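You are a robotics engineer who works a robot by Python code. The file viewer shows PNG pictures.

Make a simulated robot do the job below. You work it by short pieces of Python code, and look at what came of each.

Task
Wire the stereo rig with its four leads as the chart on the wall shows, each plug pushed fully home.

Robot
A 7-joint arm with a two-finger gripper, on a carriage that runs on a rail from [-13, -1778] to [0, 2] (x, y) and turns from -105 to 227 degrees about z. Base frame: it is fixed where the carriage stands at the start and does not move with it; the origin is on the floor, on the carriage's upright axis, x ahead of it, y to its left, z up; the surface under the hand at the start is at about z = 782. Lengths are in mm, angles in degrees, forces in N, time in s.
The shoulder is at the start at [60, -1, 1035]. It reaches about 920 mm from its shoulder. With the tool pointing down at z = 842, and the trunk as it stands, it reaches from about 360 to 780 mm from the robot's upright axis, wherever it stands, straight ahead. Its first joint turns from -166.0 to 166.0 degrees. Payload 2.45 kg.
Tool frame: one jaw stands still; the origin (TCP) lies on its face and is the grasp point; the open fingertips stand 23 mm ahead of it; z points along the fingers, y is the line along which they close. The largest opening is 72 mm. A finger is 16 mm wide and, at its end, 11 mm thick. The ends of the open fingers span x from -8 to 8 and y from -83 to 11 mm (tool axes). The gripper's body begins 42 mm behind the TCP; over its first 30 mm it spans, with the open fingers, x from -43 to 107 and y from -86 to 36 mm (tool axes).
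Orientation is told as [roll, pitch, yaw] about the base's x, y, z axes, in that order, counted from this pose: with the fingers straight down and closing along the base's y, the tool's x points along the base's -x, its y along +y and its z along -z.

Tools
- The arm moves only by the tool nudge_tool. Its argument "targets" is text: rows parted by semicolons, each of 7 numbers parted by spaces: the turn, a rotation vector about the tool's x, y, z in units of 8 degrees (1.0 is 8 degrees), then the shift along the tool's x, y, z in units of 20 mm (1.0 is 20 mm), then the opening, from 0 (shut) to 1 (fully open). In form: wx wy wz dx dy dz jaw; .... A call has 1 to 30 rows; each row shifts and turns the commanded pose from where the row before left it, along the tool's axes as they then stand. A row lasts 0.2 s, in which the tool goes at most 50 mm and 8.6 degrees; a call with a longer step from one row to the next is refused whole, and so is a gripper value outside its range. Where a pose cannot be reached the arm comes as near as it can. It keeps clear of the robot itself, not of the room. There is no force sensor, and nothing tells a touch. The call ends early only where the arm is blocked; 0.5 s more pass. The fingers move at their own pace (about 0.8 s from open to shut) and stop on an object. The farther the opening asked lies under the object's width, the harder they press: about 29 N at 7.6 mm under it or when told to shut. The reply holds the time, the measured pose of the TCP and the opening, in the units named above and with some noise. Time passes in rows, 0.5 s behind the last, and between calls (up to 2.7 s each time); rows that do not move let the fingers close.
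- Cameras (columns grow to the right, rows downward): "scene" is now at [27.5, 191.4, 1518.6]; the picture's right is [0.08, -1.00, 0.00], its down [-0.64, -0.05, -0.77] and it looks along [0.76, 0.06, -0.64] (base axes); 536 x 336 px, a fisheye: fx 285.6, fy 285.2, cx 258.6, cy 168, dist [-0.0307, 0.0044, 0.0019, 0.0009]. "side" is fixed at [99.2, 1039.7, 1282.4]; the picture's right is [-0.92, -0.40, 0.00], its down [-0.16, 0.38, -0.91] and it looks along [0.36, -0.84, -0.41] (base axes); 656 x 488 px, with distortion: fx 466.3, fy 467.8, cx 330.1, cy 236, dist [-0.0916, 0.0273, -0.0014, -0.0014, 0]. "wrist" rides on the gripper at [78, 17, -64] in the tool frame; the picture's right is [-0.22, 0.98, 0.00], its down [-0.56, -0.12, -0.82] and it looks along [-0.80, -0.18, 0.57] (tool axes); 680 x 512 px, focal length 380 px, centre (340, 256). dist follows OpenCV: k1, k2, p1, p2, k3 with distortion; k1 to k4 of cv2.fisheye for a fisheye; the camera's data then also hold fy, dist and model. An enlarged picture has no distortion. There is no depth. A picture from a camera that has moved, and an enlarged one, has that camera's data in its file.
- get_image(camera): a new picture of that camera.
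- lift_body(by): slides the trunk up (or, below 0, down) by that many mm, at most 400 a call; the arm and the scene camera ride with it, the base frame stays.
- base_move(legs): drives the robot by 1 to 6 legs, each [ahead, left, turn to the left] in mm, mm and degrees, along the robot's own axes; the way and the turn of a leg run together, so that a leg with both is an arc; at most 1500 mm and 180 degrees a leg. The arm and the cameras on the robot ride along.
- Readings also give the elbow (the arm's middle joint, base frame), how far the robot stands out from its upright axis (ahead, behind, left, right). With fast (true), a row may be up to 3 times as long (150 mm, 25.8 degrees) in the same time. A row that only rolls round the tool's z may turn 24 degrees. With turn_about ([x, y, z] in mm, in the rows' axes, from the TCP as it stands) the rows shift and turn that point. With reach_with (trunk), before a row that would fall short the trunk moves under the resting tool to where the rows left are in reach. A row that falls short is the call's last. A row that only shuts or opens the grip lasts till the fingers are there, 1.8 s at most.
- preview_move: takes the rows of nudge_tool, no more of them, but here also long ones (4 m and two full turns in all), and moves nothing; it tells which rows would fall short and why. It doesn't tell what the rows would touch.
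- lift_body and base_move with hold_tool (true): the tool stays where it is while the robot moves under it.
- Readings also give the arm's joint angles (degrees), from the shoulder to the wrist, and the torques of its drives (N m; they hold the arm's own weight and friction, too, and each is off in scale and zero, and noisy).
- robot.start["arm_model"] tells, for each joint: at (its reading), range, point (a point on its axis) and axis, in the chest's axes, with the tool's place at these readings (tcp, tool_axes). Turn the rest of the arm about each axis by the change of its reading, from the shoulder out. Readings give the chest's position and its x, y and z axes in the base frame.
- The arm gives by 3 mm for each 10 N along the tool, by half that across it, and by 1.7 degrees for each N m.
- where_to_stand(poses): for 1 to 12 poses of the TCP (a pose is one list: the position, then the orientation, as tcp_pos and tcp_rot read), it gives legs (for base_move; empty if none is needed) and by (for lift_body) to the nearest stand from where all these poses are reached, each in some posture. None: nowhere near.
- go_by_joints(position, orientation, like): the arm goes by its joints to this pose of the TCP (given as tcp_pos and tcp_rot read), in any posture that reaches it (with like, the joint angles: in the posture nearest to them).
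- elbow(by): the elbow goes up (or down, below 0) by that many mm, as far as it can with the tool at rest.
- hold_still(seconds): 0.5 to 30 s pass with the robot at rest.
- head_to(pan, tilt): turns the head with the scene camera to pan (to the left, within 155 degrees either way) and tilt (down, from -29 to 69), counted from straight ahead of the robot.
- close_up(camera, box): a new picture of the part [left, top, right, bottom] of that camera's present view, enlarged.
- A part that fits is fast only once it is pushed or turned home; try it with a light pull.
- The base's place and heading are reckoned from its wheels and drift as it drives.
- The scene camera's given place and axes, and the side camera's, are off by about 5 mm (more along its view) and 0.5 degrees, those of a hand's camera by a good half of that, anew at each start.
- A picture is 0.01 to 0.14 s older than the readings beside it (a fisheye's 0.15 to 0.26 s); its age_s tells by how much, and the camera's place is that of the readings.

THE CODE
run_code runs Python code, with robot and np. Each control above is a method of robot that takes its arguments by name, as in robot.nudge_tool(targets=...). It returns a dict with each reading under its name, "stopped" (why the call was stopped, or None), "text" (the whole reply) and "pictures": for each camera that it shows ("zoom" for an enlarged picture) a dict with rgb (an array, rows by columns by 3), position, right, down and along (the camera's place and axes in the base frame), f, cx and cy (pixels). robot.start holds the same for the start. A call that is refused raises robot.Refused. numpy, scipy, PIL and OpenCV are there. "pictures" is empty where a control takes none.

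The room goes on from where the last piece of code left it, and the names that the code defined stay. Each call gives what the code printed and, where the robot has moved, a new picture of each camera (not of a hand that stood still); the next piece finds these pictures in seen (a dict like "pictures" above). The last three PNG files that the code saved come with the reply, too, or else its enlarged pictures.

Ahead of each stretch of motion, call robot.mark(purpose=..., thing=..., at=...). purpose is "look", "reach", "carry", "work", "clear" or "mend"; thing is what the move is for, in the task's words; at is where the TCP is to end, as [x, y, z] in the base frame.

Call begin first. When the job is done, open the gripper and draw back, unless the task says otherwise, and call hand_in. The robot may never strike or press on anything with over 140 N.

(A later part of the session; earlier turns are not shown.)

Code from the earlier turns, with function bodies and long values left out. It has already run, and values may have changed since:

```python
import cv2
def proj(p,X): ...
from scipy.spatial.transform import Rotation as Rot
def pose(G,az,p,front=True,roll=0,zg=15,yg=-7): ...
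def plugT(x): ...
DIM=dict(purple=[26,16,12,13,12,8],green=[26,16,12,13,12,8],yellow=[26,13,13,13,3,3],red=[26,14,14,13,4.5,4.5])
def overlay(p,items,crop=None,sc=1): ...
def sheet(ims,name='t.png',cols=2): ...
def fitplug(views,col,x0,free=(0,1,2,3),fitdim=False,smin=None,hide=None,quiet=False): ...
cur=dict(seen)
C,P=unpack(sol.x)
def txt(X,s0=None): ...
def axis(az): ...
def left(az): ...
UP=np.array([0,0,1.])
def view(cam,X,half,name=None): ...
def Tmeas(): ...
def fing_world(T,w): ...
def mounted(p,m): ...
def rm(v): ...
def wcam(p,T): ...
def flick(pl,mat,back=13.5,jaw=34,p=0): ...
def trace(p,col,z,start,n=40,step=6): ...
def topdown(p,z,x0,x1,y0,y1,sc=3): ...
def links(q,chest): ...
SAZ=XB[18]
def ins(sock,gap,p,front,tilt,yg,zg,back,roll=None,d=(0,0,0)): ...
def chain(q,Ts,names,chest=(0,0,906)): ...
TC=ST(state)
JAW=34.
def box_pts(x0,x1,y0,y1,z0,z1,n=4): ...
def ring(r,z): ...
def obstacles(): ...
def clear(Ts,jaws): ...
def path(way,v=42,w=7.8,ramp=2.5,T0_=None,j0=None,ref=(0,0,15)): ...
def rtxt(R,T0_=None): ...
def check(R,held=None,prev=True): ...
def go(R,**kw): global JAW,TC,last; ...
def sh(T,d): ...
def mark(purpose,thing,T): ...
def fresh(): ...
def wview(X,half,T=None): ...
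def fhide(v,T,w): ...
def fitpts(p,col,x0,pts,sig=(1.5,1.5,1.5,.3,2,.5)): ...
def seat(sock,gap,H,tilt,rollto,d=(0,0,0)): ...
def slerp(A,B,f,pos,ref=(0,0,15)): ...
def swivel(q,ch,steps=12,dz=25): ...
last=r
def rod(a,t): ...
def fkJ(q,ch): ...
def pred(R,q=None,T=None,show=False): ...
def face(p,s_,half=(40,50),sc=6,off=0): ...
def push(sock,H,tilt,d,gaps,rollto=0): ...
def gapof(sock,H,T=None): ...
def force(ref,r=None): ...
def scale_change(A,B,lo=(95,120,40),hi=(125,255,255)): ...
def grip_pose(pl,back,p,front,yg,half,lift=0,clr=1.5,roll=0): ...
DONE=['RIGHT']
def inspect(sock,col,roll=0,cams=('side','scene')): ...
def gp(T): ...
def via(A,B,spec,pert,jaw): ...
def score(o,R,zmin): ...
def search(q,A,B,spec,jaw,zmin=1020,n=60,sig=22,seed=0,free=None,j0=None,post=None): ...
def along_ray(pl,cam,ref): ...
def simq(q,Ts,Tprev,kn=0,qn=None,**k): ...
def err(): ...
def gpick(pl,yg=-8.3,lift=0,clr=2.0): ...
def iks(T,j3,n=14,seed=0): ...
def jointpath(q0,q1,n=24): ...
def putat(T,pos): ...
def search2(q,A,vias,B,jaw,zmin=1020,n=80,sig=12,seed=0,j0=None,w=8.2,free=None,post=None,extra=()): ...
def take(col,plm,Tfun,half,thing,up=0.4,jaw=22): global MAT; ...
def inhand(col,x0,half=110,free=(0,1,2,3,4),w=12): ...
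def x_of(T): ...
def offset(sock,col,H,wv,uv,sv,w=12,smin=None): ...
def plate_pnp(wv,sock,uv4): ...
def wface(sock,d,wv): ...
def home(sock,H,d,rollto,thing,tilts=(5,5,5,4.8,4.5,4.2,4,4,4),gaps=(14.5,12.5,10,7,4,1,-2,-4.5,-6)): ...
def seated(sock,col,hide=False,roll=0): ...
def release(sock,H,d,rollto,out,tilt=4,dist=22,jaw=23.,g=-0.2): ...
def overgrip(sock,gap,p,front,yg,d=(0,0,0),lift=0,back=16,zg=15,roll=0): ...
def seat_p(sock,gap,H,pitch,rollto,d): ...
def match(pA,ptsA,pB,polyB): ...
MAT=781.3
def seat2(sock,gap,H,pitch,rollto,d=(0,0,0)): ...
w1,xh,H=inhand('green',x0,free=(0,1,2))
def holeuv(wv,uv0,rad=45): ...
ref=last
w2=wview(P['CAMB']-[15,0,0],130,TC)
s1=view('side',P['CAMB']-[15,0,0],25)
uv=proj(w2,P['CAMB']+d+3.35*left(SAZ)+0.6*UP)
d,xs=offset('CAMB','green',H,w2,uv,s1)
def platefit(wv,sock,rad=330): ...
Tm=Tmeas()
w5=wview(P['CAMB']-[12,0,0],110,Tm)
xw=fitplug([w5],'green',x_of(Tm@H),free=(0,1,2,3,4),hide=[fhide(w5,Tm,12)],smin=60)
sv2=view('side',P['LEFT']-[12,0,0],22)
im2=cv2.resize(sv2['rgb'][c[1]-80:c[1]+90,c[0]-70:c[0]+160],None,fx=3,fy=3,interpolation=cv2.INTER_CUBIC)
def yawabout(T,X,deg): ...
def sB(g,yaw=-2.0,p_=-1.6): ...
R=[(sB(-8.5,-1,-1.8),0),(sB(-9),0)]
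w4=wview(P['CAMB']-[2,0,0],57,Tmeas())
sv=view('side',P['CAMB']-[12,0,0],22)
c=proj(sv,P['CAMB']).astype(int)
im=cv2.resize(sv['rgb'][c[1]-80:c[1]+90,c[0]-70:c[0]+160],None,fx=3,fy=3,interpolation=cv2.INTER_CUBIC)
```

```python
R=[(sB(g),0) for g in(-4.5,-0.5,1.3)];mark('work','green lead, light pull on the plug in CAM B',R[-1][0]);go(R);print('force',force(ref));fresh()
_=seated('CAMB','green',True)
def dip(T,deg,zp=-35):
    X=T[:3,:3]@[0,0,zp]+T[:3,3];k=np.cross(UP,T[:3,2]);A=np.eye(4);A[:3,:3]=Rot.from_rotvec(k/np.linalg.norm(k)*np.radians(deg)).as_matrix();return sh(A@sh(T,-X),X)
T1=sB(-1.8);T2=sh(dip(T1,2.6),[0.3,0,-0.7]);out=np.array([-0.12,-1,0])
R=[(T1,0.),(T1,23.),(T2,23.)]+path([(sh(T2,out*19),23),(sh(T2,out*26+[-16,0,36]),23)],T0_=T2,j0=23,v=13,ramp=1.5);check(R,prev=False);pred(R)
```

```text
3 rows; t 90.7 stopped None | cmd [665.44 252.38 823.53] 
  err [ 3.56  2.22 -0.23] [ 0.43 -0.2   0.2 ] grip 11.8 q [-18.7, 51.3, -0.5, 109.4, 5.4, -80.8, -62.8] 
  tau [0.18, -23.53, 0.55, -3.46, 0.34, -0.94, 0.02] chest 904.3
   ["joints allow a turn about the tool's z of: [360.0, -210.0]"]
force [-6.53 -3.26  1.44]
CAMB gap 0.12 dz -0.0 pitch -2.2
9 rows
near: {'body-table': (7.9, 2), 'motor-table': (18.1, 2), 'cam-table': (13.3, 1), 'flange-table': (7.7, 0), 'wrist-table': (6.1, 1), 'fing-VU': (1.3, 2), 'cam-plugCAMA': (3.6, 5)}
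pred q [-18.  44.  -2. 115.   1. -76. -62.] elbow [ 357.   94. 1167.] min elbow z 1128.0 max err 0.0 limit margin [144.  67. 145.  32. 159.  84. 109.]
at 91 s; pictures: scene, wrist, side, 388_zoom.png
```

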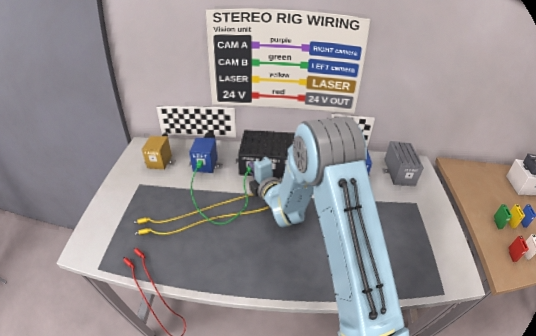

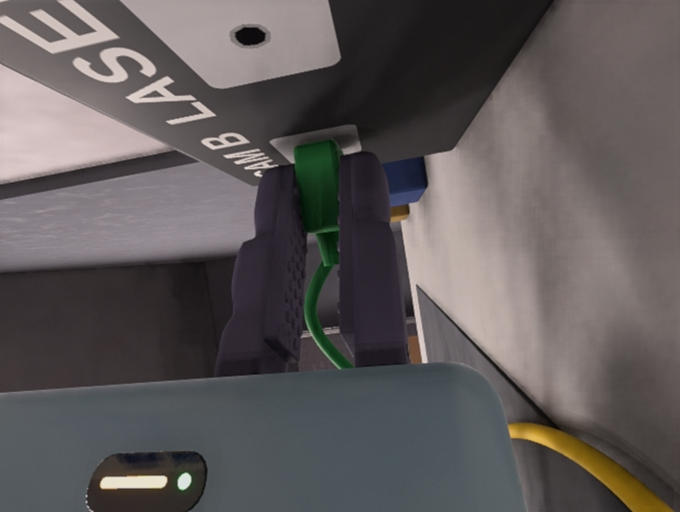

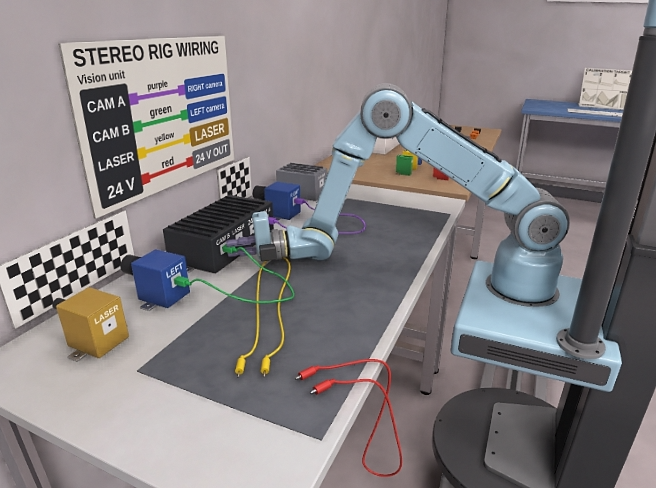

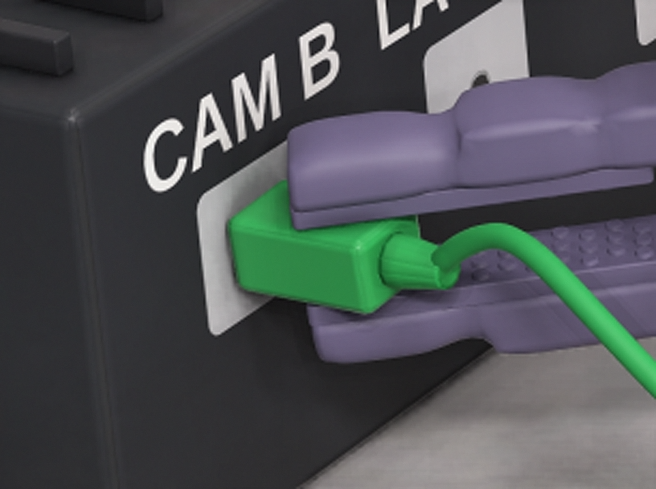

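```python
T1=sB(-1.0);T2=sh(dip(T1,2.6),[0,0,-0.8]);out=np.array([-0.68,-0.73,0])
R=[(T1,0.),(T1,23.),(T2,23.)]+path([(sh(T2,out*25),23),(sh(T2,out*27+[-14,0,36]),23)],T0_=T2,j0=23,v=13,ramp=1.5);check(R,prev=False)
mark('clear','green lead, plug in CAM B',R[-1][0]);go(R);DONE.append('CAMB');fresh()
imA=seated('CAMB','green');imB=seated('LEFT','green')
sy=view('side',[450,555,788],32);ey=view('scene',[450,555,788],25)
y1=fitplug([sy,ey],'yellow',[464,564,787,114,0,0],fitdim=True);y2=fitplug([sy,ey],'yellow',[427,547,787,114,0,0],fitdim=True)
sheet([imA,imB,overlay(sy,[('yellow',y1),('yellow',y2)]),overlay(ey,[('yellow',y1),('yellow',y2)])])
```

```text
10 rows
near: {'body-table': (7.8, 2), 'motor-table': (18.0, 2), 'cam-table': (13.3, 1), 'flange-table': (7.7, 0), 'wrist-table': (6.1, 1), 'fing-VU': (2.4, 2), 'cam-plugCAMA': (9.1, 5)}
10 rows; t 93.3 stopped None | cmd [635.26 232.58 857.12] 
  err [ 0.04  1.12 -1.52] [ 0.17 -0.02 -0.11] grip 22.6 q [-18.5, 43.7, -1.6, 117.7, 3.7, -78.5, -62.9] 
  tau [0.86, -21.42, 0.21, -4.63, 0.06, -1.08, 0.0] chest 904.4
   ["joints allow a turn about the tool's z of: [360.0, -230.0]"]
CAMB gap 0.25 dz 0.09 pitch -2.0
LEFT gap 0.0 dz -0.53 pitch -0.8
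yellow [463.62 565.48 786.84 114.88   0.     0.  ] [26.36 13.29 13.29] med res 0.1
yellow [426.85 548.24 786.96 114.87   0.     0.  ] [26.52 13.32 13.32] med res 0.1
at 93 s; pictures: scene, wrist, side, t.png
```

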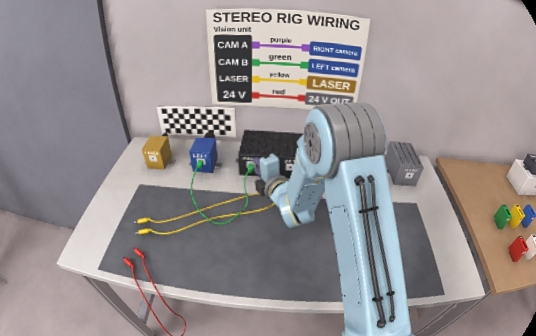

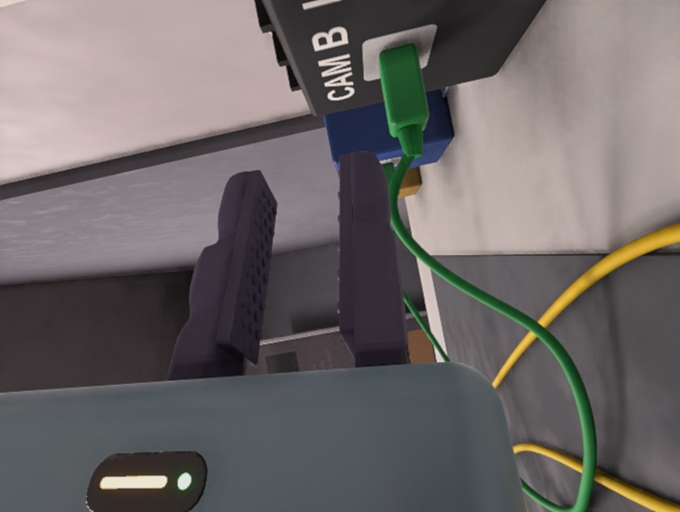

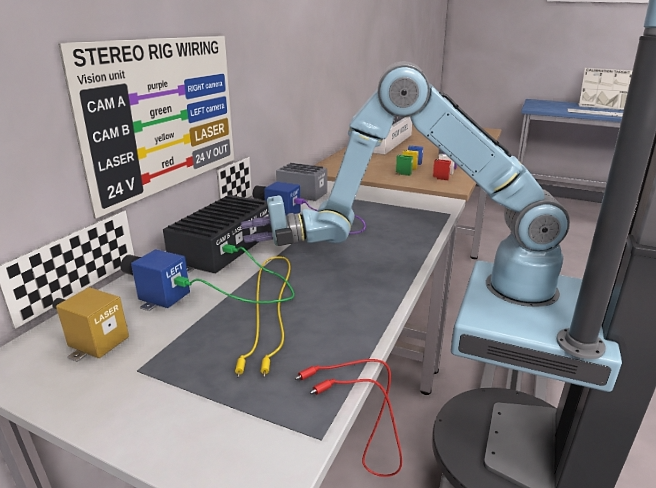

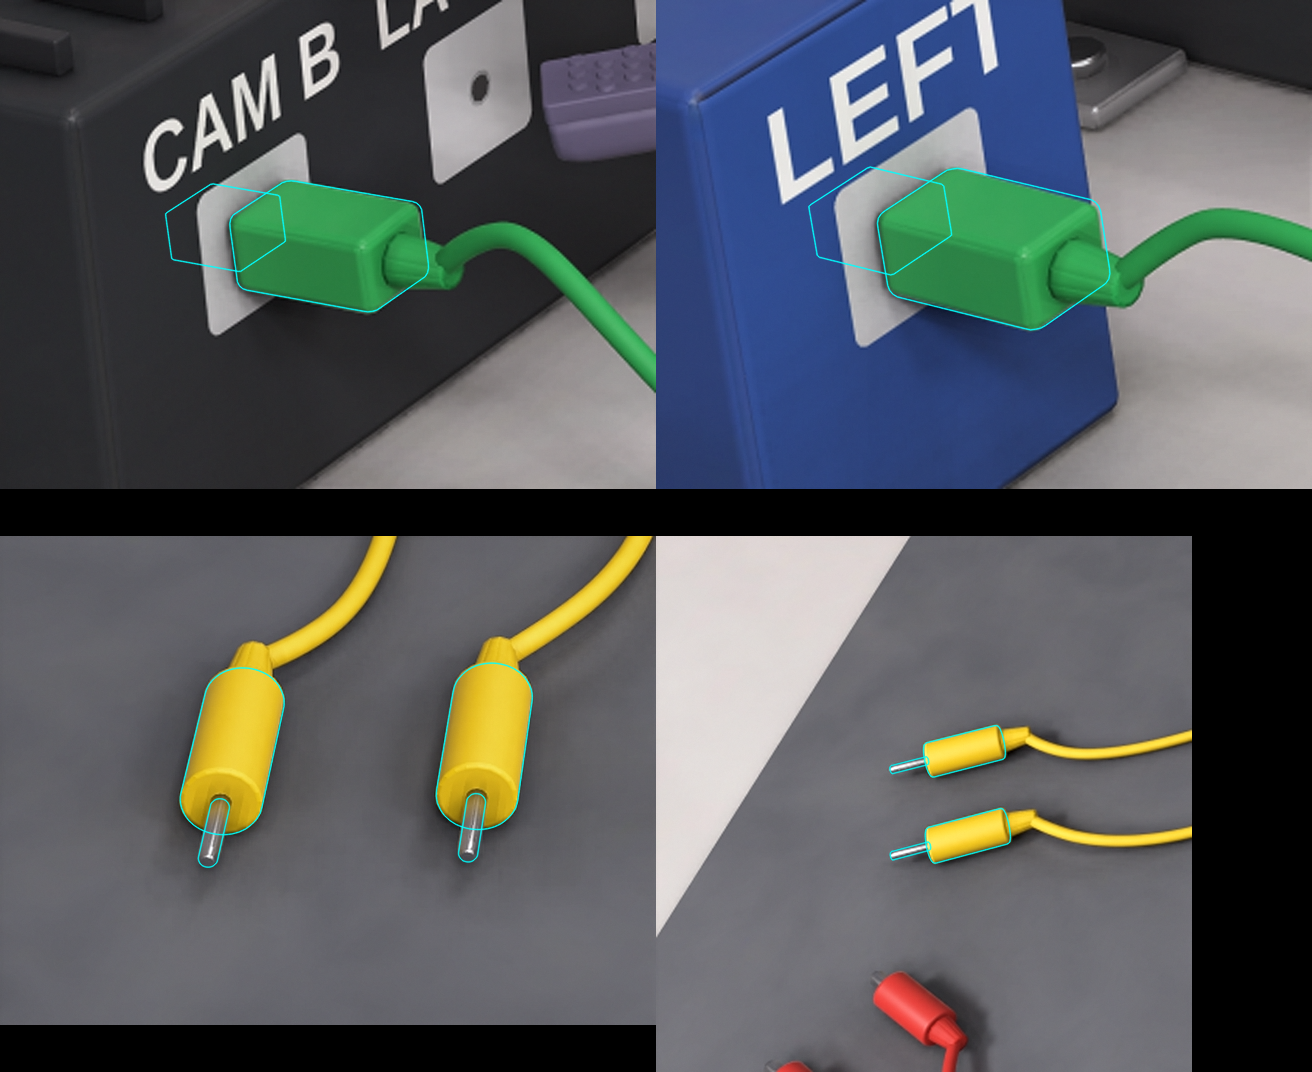

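```python
DIM['yellow']=[26,13,13,14,3.5,3.5]
sr=view('side',[350,535,788],35);er=view('scene',[345,530,788],25)
r1=fitplug([sr,er],'red',[368,535,787,60,0,0],fitdim=True);r2=fitplug([sr,er],'red',[333,555,787,60,0,0],fitdim=True)
r1=fitplug([sr,er],'red',r1,free=(0,1,2,3,4));r2=fitplug([sr,er],'red',r2,free=(0,1,2,3,4))
s3=view('side',[290,470,720],100);e3=view('scene',[290,470,760],55)
sheet([overlay(sr,[('red',r1),('red',r2)]),overlay(er,[('red',r1),('red',r2)]),s3['rgb'],e3['rgb']])
```

```text
red [369.97 536.5  787.23  60.91   0.     0.  ] [26.36 13.01 13.01] med res 0.07
red [335.28 555.54 787.29  61.1    0.     0.  ] [26.35 13.07 13.07] med res 0.07
red [370.2  535.99 787.26  60.44  -0.89   0.  ]  med res 0.19
red [335.06 555.34 786.64  61.73  -3.08   0.  ]  med res 0.35
at 93 s; pictures: t.png
```

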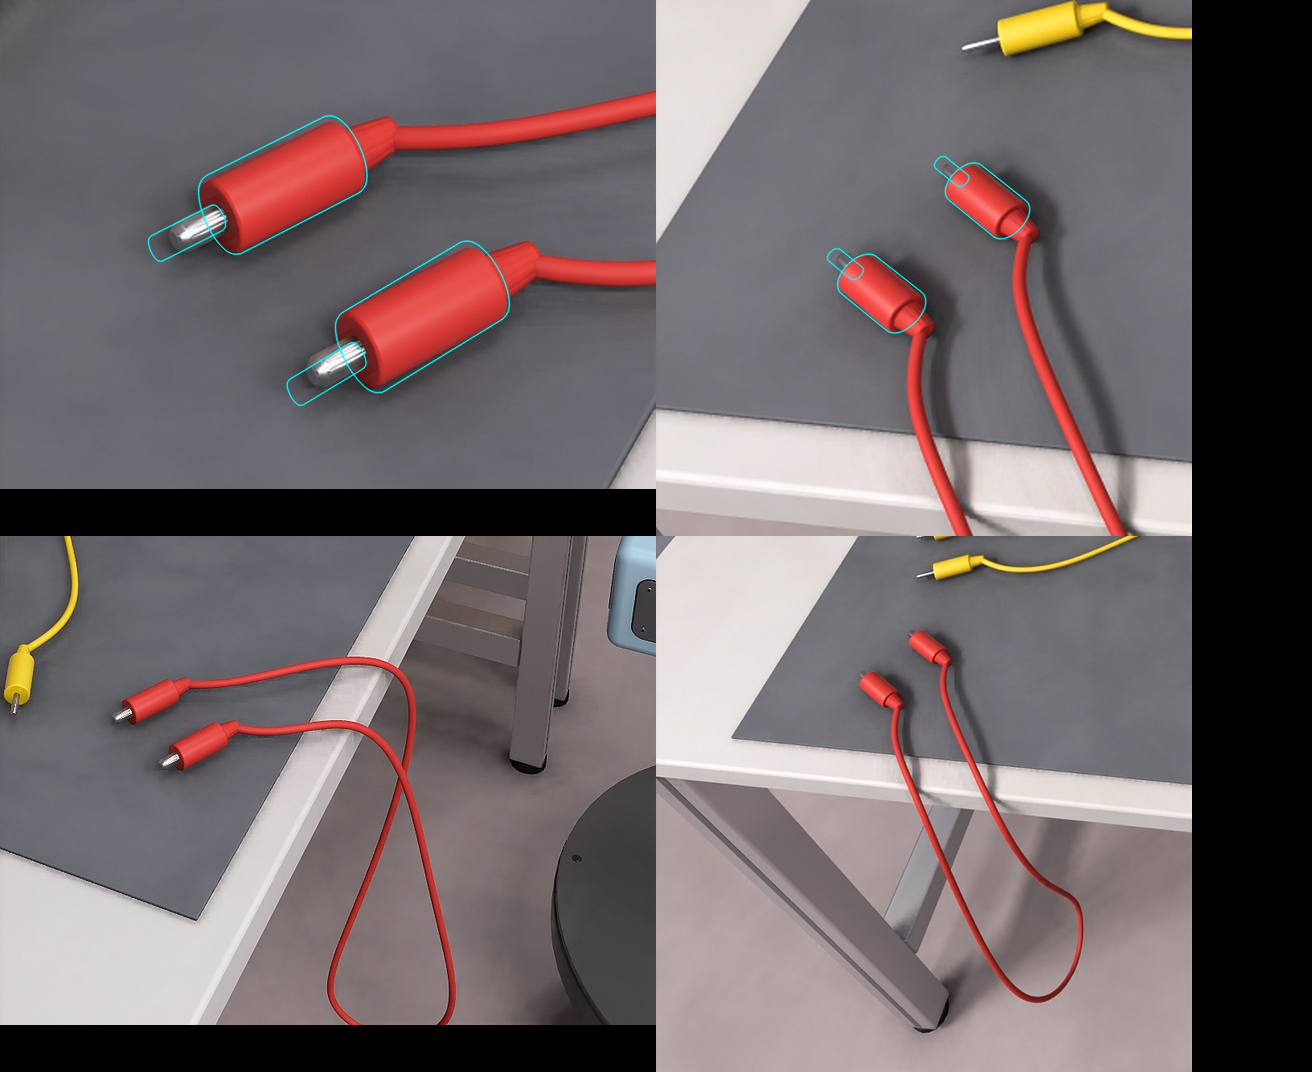

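```python
DIM['red']=[26,13,13,9.5,5.5,5.5]
r1=fitplug([sr,er],'red',r1,free=(0,1,2,3,4));r2=fitplug([sr,er],'red',r2,free=(0,1,2,3,4))
PR=43
def rpick(pl,yg=-8.3,lift=0,clr=1.4,p=None):
    p=PR if p is None else p;c,s=np.cos(np.radians(p)),np.sin(np.radians(p))
    back=13.5-(6.5-clr)*s/c-0          # lowest corner 17 mm behind the shoulder
    zg=23-((6.5-clr)-8*s)/c;back=17-(8*c-(23-zg)*s)
    G=pl[:3]-back*axis(pl[3]);G[2]=MAT+6.5+lift
    return pose(G,pl[3],p,True,0,zg,yg)
Tg=rpick(r2,-6);Hr=np.linalg.inv(Tg)@plugT(np.r_[r2[:2],MAT+6.5,r2[3],0,0]);clear([Tg],[22])
F=fing_world(Tg,12)[0];print('front corner behind shoulder',((r2[:3]-F)@axis(r2[3])).min(),'lowest',(r2[:3]-F[np.argmin(F[:,2])])@axis(r2[3]))
Th=rpick(r2,-10,lift=26)
Tpre=seat2('V24',20,Hr,0,0,(0,0,3));clear([seat2('V24',0,Hr,0,0)],[12])
Rc=[(Tg,0)]+path([(slerp(Tg,Tpre,0.03,gp(Tg)+[6,-2,35]),0),(slerp(Tg,Tpre,0.25,[390,490,905]),0),(slerp(Tg,Tpre,0.6,[520,320,950]),0),(slerp(Tg,Tpre,0.92,[615,165,885]),0),(Tpre,0)],T0_=Tg,j0=0)
ex=[x[0] for x in Rc]
vias=[slerp(TC,Th,0.25,[570,270,915]),slerp(TC,Th,0.72,[400,450,895])]
R,o=search2(np.array(last['joint angles']),TC,vias,Th,23,zmin=1050,n=50,extra=ex);print(o[::2].round());check(R)
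```

```text
red [369.9  536.46 787.36  61.05   0.44   0.  ]  med res 0.06
red [335.16 555.51 787.49  61.56   0.92   0.  ]  med res 0.06
near: {'fing-table': (1.4, 0)}
front corner behind shoulder 5.298340774093213 lowest 16.999999999999915
near: {'fing-VU': (4.6, 0)}
score 20.8 rows 17 pert [[-4.0, 7.0, 4.0], [-12.0, 15.0, 0.0]] end [ -17.   35.    0.  108. -115.   15.  -59.  312.   77. 1216.    0.] min elbow 1184.0 margin [104.  76. 115.  23.  26.  87.  62.]
[[ -19.   42.   -2.  118.    1.  -77.  -63.  347.   96. 1179.    0.]
 [ -21.   35.   -7.  121.  -15.  -68.  -66.  306.   91. 1217.    0.]
 [ -25.   28.  -10.  123.  -31.  -59.  -70.  266.   91. 1245.    0.]
 [ -33.   24.  -11.  124.  -43.  -48.  -74.  234.  103. 1259.    0.]
 [ -41.   22.   -9.  121.  -58.  -34.  -74.  206.  121. 1266.    0.]
 [ -49.   23.   -5.  116.  -84.  -20.  -60.  190.  145. 1263.    0.]
 [ -60.   27.   -8.  112. -105.  -15.  -50.  172.  185. 1251.    0.]
 [ -42.   34.   25.  112. -116.   13.  -71.  239.  184. 1222.    0.]
 [ -41.   38.   30.  112. -132.   23.  -68.  258.  197. 1202.    0.]
 [ -40.   41.   32.  113. -136.   26.  -66.  268.  204. 1189.    0.]
 [ -46.   32.   22.  111. -114.   18.  -76.  222.  186. 1229.    0.]
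 [ -45.   26.   17.  111.  -88.   19.  -94.  199.  155. 1255.    0.]
 [ -38.   22.   17.  112.  -80.   19. -102.  199.  121. 1269.    0.]
 [ -30.   19.   16.  113.  -73.   19. -108.  201.   93. 1276.    0.]
 [ -24.   19.   13.  114.  -72.   17. -108.  207.   75. 1278.    0.]
 [ -24.   20.    4.  115.  -82.   13.  -95.  221.   75. 1272.    0.]
 [ -23.   26.   -4.  114. -103.   11.  -70.  256.   82. 1253.    0.]
 [ -18.   34.   -0.  109. -114.   14.  -60.  306.   77. 1221.    0.]]
17 rows
near: {}
every row is in reach
at 93 s; pictures: scene, wrist, side
```

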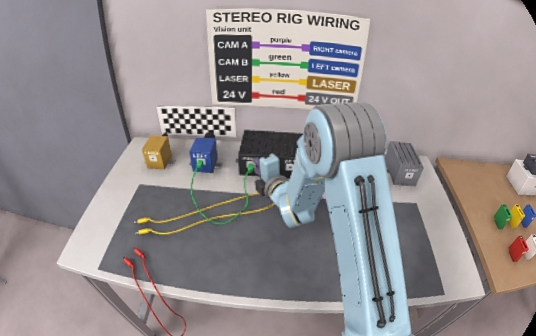

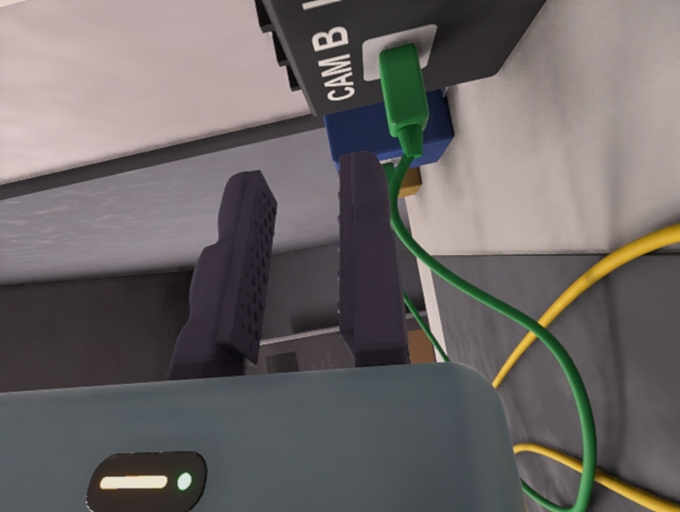

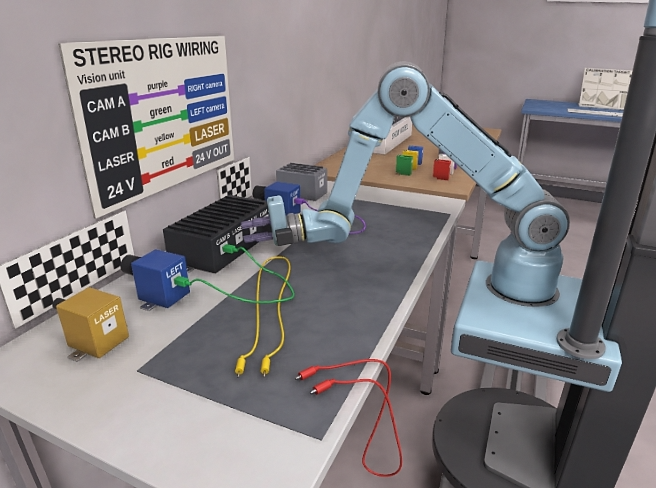

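```python
mark('reach','red lead, first plug',Th);go(R);fresh()
Tm=Tmeas();w1=wview((r2[:3]*0.65+r1[:3]*0.35)-10*axis(61),150,Tm);hid=[fhide(w1,Tm,23)]
rw=fitplug([w1],'red',r2,free=(0,1,2,3),hide=hid);print(rw-r2);rw1=fitplug([w1],'red',r1,free=(0,1,2,3),hide=hid);print(rw1-r1)
s1=view('side',r2[:3]+[-10,-20,25],50)
sheet([overlay(w1,[('red',rw),('red',rw1)]),s1['rgb']])
```

```text
17 rows; t 97.6 stopped None | cmd [331.17 527.15 830.98] 
  err [-0.07  1.05  1.22] [ 0.14 -0.16 -0.33] grip 22.6 q [-40.3, 38.5, 31.2, 112.4, -130.8, 23.6, -69.5] 
  tau [0.5, -19.78, 3.9, -6.73, -0.29, 0.09, 0.14] chest 904.6
   ["joints allow a turn about the tool's z of: [320.0, -150.0]"]
red [333.75 554.16 789.5   60.76   0.92   0.  ]  med res 0.04
[-1.41 -1.35  2.   -0.8   0.    0.  ]
red [367.99 535.32 790.23  61.01   0.44   0.  ]  med res 0.04
[-1.91 -1.14  2.87 -0.04  0.    0.  ]
at 98 s; pictures: scene, wrist, side, t.png
```

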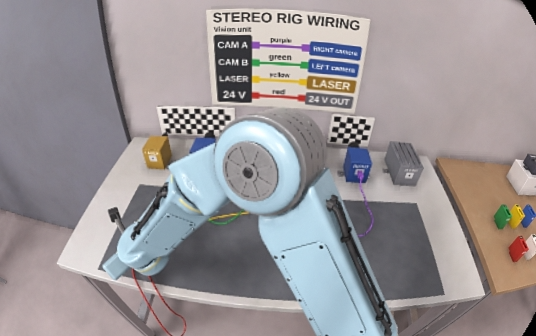

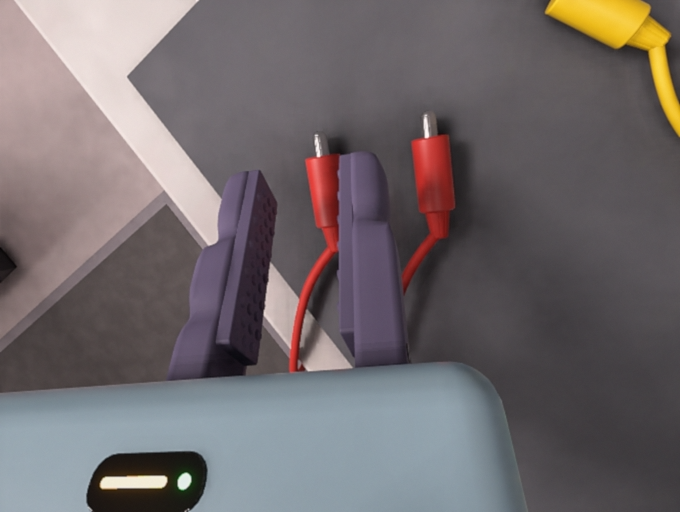

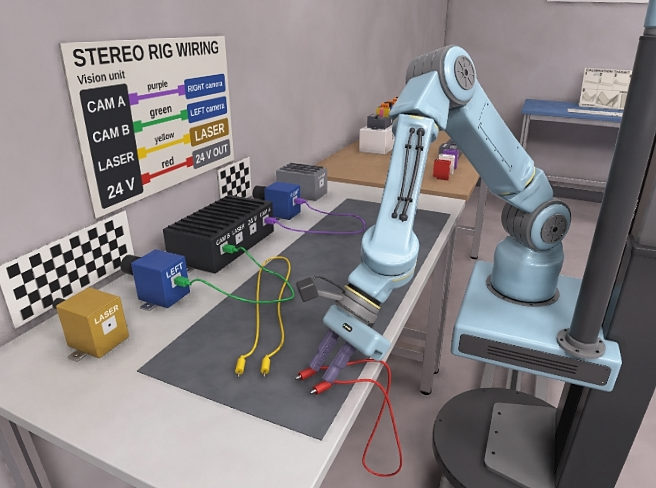

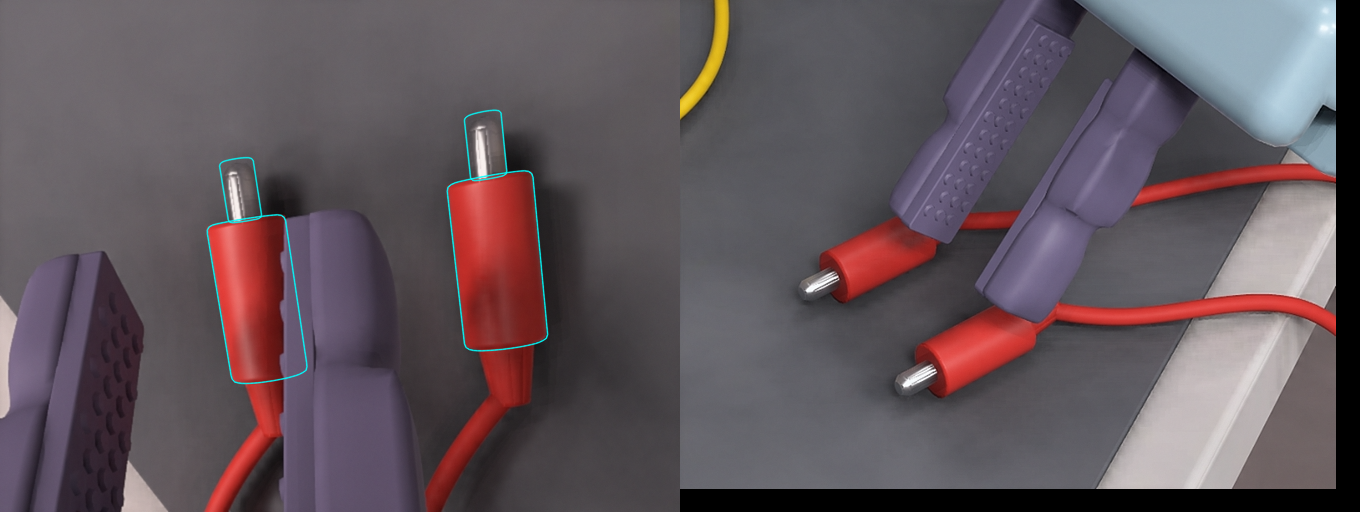

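```python
import inspect
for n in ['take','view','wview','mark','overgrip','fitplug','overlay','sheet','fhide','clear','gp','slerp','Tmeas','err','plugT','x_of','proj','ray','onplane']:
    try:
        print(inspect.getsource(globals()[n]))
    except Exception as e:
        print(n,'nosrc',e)
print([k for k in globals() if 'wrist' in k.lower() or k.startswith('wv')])
fresh()
from PIL import Image
Image.fromarray(cur['wrist']['rgb']).save('a.png');Image.fromarray(cur['side']['rgb']).save('b.png');Image.fromarray(cur['scene']['rgb']).save('c.png')
```

```text
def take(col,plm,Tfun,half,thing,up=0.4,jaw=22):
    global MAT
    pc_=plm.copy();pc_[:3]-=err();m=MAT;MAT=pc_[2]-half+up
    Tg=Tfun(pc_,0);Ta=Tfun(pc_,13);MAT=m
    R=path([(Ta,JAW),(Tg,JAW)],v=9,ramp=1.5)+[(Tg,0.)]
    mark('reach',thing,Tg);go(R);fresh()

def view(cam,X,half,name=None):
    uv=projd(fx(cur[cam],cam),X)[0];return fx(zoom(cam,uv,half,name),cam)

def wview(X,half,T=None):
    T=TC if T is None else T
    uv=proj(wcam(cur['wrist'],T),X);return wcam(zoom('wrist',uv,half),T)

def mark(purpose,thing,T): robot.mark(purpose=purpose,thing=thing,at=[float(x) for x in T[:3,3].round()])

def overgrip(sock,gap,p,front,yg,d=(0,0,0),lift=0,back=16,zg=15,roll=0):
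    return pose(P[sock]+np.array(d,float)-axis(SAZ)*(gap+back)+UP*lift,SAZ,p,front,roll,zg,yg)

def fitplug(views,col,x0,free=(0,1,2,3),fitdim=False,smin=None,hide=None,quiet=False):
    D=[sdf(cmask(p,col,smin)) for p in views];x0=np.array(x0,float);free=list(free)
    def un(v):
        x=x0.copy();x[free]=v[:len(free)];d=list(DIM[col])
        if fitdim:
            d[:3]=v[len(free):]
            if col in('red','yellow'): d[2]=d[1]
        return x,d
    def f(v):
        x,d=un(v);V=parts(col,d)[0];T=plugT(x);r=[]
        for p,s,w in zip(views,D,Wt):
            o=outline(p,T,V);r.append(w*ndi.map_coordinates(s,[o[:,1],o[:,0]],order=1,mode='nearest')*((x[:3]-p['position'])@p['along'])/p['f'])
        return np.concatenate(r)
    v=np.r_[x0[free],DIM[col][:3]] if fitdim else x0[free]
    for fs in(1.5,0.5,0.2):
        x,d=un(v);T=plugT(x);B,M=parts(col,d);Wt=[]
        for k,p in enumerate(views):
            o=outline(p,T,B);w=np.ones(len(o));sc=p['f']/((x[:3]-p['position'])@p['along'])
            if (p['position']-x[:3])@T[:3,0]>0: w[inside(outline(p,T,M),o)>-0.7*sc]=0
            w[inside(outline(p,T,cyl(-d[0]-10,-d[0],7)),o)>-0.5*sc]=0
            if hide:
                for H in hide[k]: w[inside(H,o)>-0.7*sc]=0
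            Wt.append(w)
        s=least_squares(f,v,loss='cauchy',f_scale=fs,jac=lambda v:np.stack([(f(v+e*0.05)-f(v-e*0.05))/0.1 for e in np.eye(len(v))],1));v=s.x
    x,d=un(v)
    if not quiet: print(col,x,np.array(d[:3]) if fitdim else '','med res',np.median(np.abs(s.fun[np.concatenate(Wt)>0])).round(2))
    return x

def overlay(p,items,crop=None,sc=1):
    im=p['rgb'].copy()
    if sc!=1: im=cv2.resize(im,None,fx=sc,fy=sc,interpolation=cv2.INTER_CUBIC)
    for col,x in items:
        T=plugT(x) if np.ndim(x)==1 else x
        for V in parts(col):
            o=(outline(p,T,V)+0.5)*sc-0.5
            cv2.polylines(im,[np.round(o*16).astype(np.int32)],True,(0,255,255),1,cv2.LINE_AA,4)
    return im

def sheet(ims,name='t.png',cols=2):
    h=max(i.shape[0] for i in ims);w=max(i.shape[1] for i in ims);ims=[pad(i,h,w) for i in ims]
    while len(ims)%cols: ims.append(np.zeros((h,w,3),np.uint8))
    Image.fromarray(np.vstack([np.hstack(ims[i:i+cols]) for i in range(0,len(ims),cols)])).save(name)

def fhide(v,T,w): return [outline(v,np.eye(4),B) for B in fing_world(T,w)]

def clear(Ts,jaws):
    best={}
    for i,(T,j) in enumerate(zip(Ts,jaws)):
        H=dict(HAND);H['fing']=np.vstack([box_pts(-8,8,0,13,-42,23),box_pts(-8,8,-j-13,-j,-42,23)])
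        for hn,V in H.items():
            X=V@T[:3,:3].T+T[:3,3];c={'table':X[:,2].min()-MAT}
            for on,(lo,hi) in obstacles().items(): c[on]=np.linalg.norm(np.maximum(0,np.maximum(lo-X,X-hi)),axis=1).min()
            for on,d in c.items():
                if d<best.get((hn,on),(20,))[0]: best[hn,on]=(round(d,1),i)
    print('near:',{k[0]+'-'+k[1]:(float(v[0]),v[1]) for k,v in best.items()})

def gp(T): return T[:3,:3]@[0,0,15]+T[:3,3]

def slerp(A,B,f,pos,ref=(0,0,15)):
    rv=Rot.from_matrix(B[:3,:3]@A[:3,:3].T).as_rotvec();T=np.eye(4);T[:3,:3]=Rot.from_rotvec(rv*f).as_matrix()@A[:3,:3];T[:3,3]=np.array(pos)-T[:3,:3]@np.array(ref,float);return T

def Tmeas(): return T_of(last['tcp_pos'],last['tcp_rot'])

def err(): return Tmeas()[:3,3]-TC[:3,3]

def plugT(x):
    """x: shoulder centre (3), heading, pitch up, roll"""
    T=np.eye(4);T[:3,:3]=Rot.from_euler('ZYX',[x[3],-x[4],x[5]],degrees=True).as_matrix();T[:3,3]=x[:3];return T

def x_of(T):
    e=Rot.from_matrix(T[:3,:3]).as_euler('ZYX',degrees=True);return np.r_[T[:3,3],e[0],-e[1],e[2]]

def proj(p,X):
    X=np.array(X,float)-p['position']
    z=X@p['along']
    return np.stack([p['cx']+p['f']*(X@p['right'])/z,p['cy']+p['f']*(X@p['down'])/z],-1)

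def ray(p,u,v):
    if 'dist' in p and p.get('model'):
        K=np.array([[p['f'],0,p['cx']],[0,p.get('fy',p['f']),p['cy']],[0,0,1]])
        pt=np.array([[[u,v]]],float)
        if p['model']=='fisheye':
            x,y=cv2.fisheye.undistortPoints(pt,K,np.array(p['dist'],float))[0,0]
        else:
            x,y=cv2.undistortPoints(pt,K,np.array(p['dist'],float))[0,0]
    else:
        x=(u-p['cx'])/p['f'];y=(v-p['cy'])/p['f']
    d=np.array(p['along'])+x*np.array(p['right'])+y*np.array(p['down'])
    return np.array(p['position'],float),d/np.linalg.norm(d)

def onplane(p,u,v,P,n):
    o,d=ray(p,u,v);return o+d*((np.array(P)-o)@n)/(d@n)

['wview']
at 98 s; pictures: a.png, b.png, c.png
```

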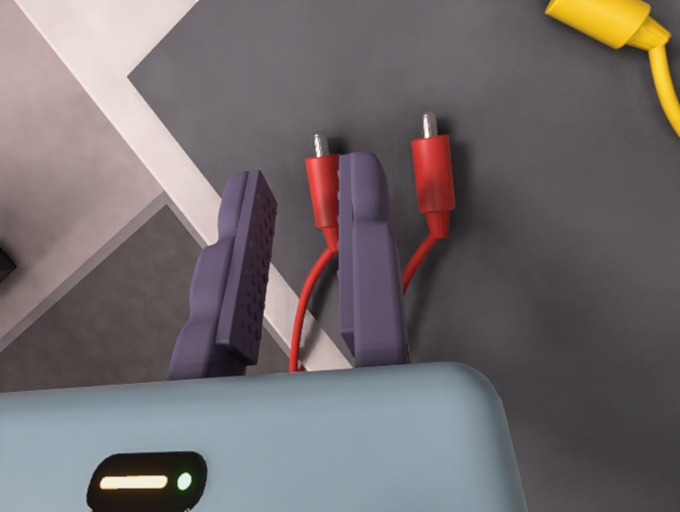

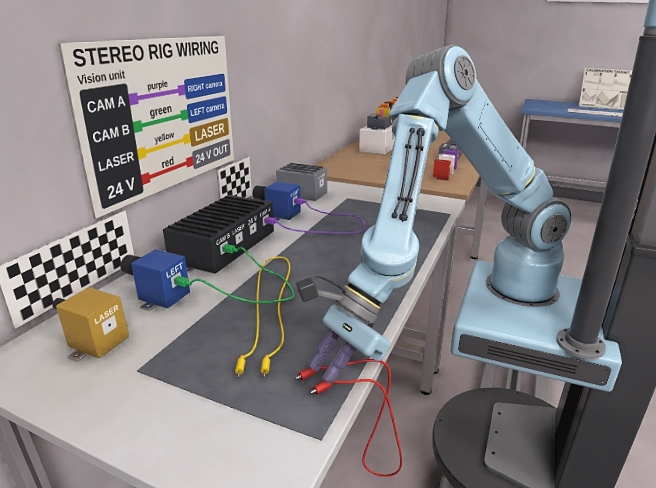

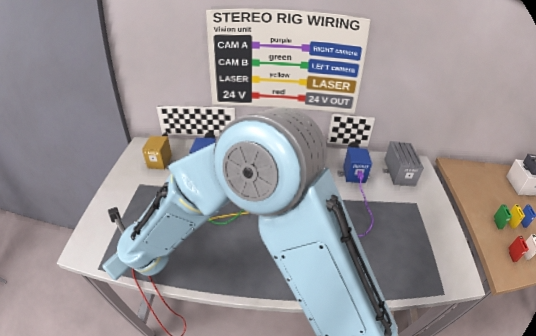

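```python
print(rw,PR,JAW)
take('red',rw,lambda pl,l:rpick(pl,-8.3 if l==0 else -9,lift=l),6.5,'red lead, first plug',up=-0.8)
x0=rw.copy();x0[4]=0
w1,xh,H=inhand('red',x0,free=(0,1,2,3))
print(H.round(2))
sv=view('side',rw[:3],40)
sheet([overlay(w1,[('red',xh)]),sv['rgb']])
```

```text
[333.75 554.16 789.5   60.76   0.92   0.  ] 43 23.0
6 rows; t 99.6 stopped None | cmd [327.95 525.65 804.65] 
  err [ 1.05  0.45 -0.05] [ 0.17 -0.1  -0.06] grip 11.6 q [-39.1, 42.2, 33.5, 113.6, -138.0, 28.8, -66.2] 
  tau [0.33, -20.34, 3.89, -5.76, -0.44, 0.2, 0.15] chest 904.6
   ["joints allow a turn about the tool's z of: [320.0, -140.0]"]
red [337.4  552.25 788.71  59.66   0.     0.  ]  med res 0.02
[[ 0.73  0.01  0.68  8.74]
 [ 0.02 -1.   -0.   -5.47]
 [ 0.68  0.01 -0.73 30.  ]
 [ 0.    0.    0.    1.  ]]
at 100 s; pictures: scene, wrist, side, t.png
```

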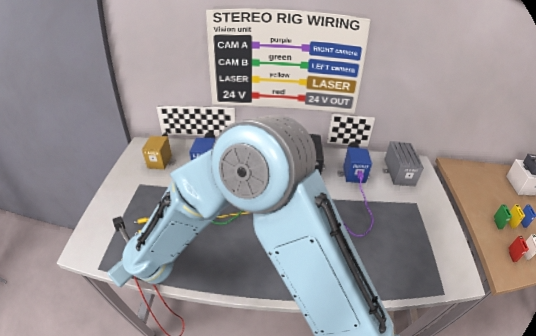

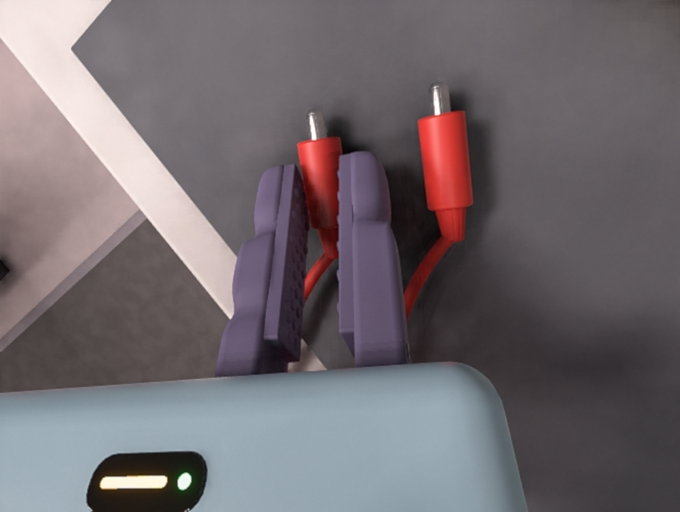

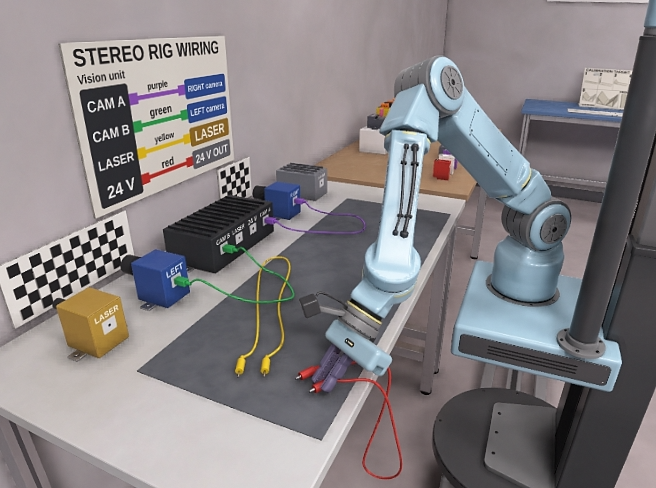

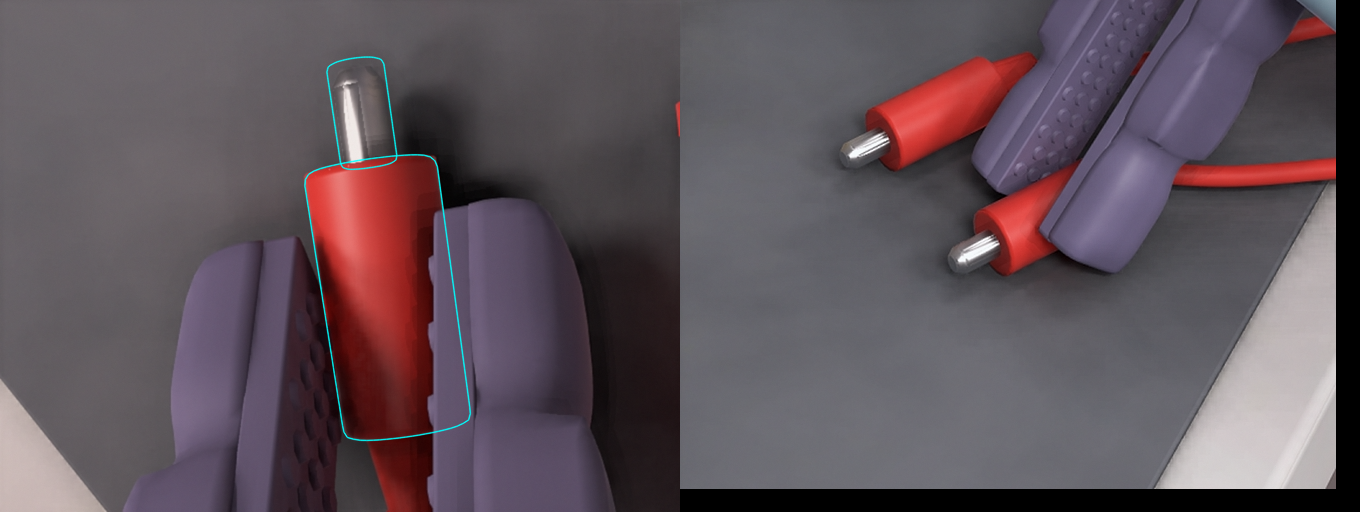

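```python
x0=xh.copy();Tm=Tmeas();x0[3]=np.degrees(np.arctan2(Tm[1,0],Tm[0,0]));print(x0)
w1,xh,H=inhand('red',x0,free=(0,1,2));print(H.round(2))
wr=wview(rw1[:3]-8*axis(61),110,Tm);rw1b=fitplug([wr],'red',np.r_[rw1[:4],0,0],free=(0,1,2,3))
Tg=TC.copy();Tpre=seat2('V24',19,H,0,0,(-1,0,2.5))
way=[(slerp(Tg,Tpre,0.03,gp(Tg)+[6,-2,35]),0),(slerp(Tg,Tpre,0.25,[390,490,905]),0),(slerp(Tg,Tpre,0.6,[520,320,950]),0),(slerp(Tg,Tpre,0.92,[615,165,885]),0),(Tpre,0)]
R=path(way,v=38)
check(R,12);o=pred(R)
print(np.array([gp(T) for T,_ in R]).round())
```

```text
[337.4  552.25 788.71  60.7    0.     0.  ]
red [337.37 552.24 788.81  60.7    0.     0.  ]  med res 0.04
[[ 0.73  0.    0.68  8.8 ]
 [ 0.   -1.   -0.   -5.49]
 [ 0.68  0.   -0.73 29.92]
 [ 0.    0.    0.    1.  ]]
red [368.87 535.28 788.87  60.85   0.     0.  ]  med res 0.02
19 rows
near: {'fing-table': (8.6, 0)}
every row is in reach
pred q [ -14.   35.    4.  108. -115.   17.  -62.] elbow [ 315.   66. 1216.] min elbow z 1190.0 max err 0.0 limit margin [119.  77. 114.  32.  29. 137.  63.]
[[333. 534. 801.]
 [338. 533. 823.]
 [351. 524. 857.]
 [370. 508. 886.]
 [393. 487. 907.]
 [417. 461. 921.]
 [439. 432. 931.]
 [462. 403. 939.]
 [484. 373. 945.]
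 [505. 342. 949.]
 [526. 310. 950.]
 [545. 278. 944.]
 [562. 246. 933.]
 [578. 215. 920.]
 [596. 186. 903.]
 [618. 163. 882.]
 [641. 147. 857.]
 [655. 142. 840.]
 [660. 141. 834.]]
at 100 s; pictures: scene, wrist, side, 422_zoom.png, 423_zoom.png
```

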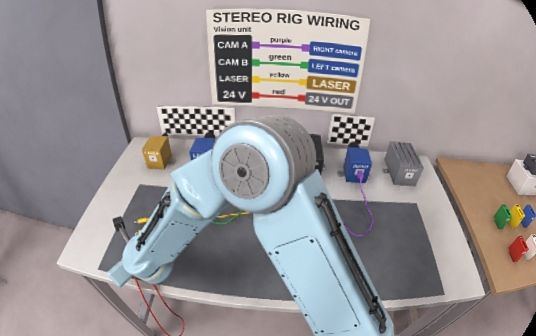

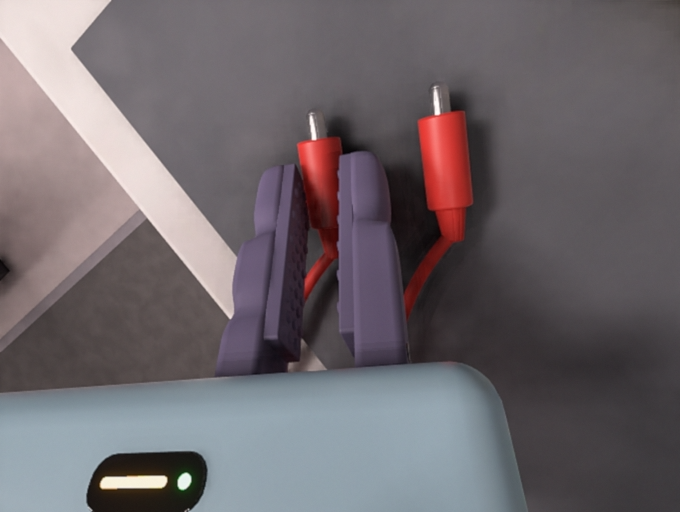

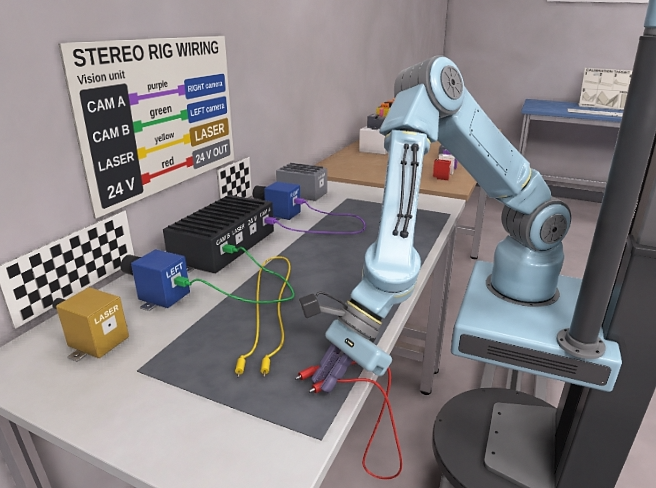

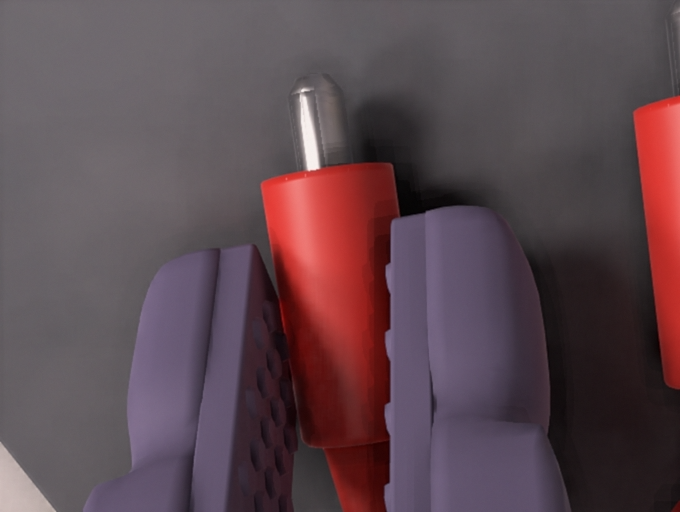

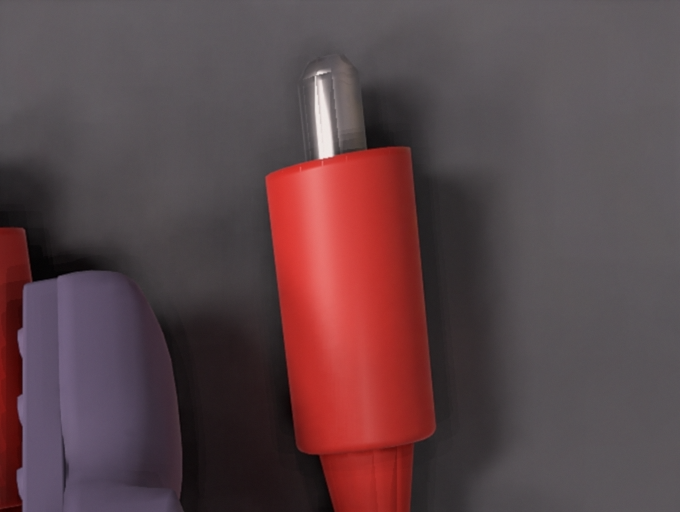

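```python
mark('carry','red lead, first plug',Tpre);go(R);fresh()
Tm=Tmeas();Q=Tm@H
w1,xh,H2=inhand('red',x_of(Q),free=(0,1,2,4));print(H2.round(2))
sv=view('side',P['V24']-[18,0,0],32)
wv=wview(P['V24']-[12,0,0],110,TC)
sheet([overlay(w1,[('red',xh)]),overlay(sv,[('red',Q)]),wv['rgb'],wface('V24',np.array([-1,0,2.5]),wv)])
```

```text
19 rows; t 103.8 stopped None | cmd [649.52 141.18 844.78] 
  err [ 1.98  0.12 -0.68] [ 0.07  0.2  -0.02] grip 11.6 q [-14.1, 35.2, 4.1, 108.4, -115.7, 17.1, -60.6] 
  tau [1.22, -21.71, 0.7, -7.07, -0.37, 0.3, 0.17] chest 904.6
   ["joints allow a turn about the tool's z of: [310.0, -170.0]"]
red [678.45 147.1  825.81  -0.53  -1.53   0.07]  med res 0.08
[[ 0.71  0.    0.7   7.19]
 [ 0.   -1.    0.   -6.02]
 [ 0.7   0.   -0.71 31.72]
 [ 0.    0.    0.    1.  ]]
at 104 s; pictures: scene, wrist, side, t.png
```

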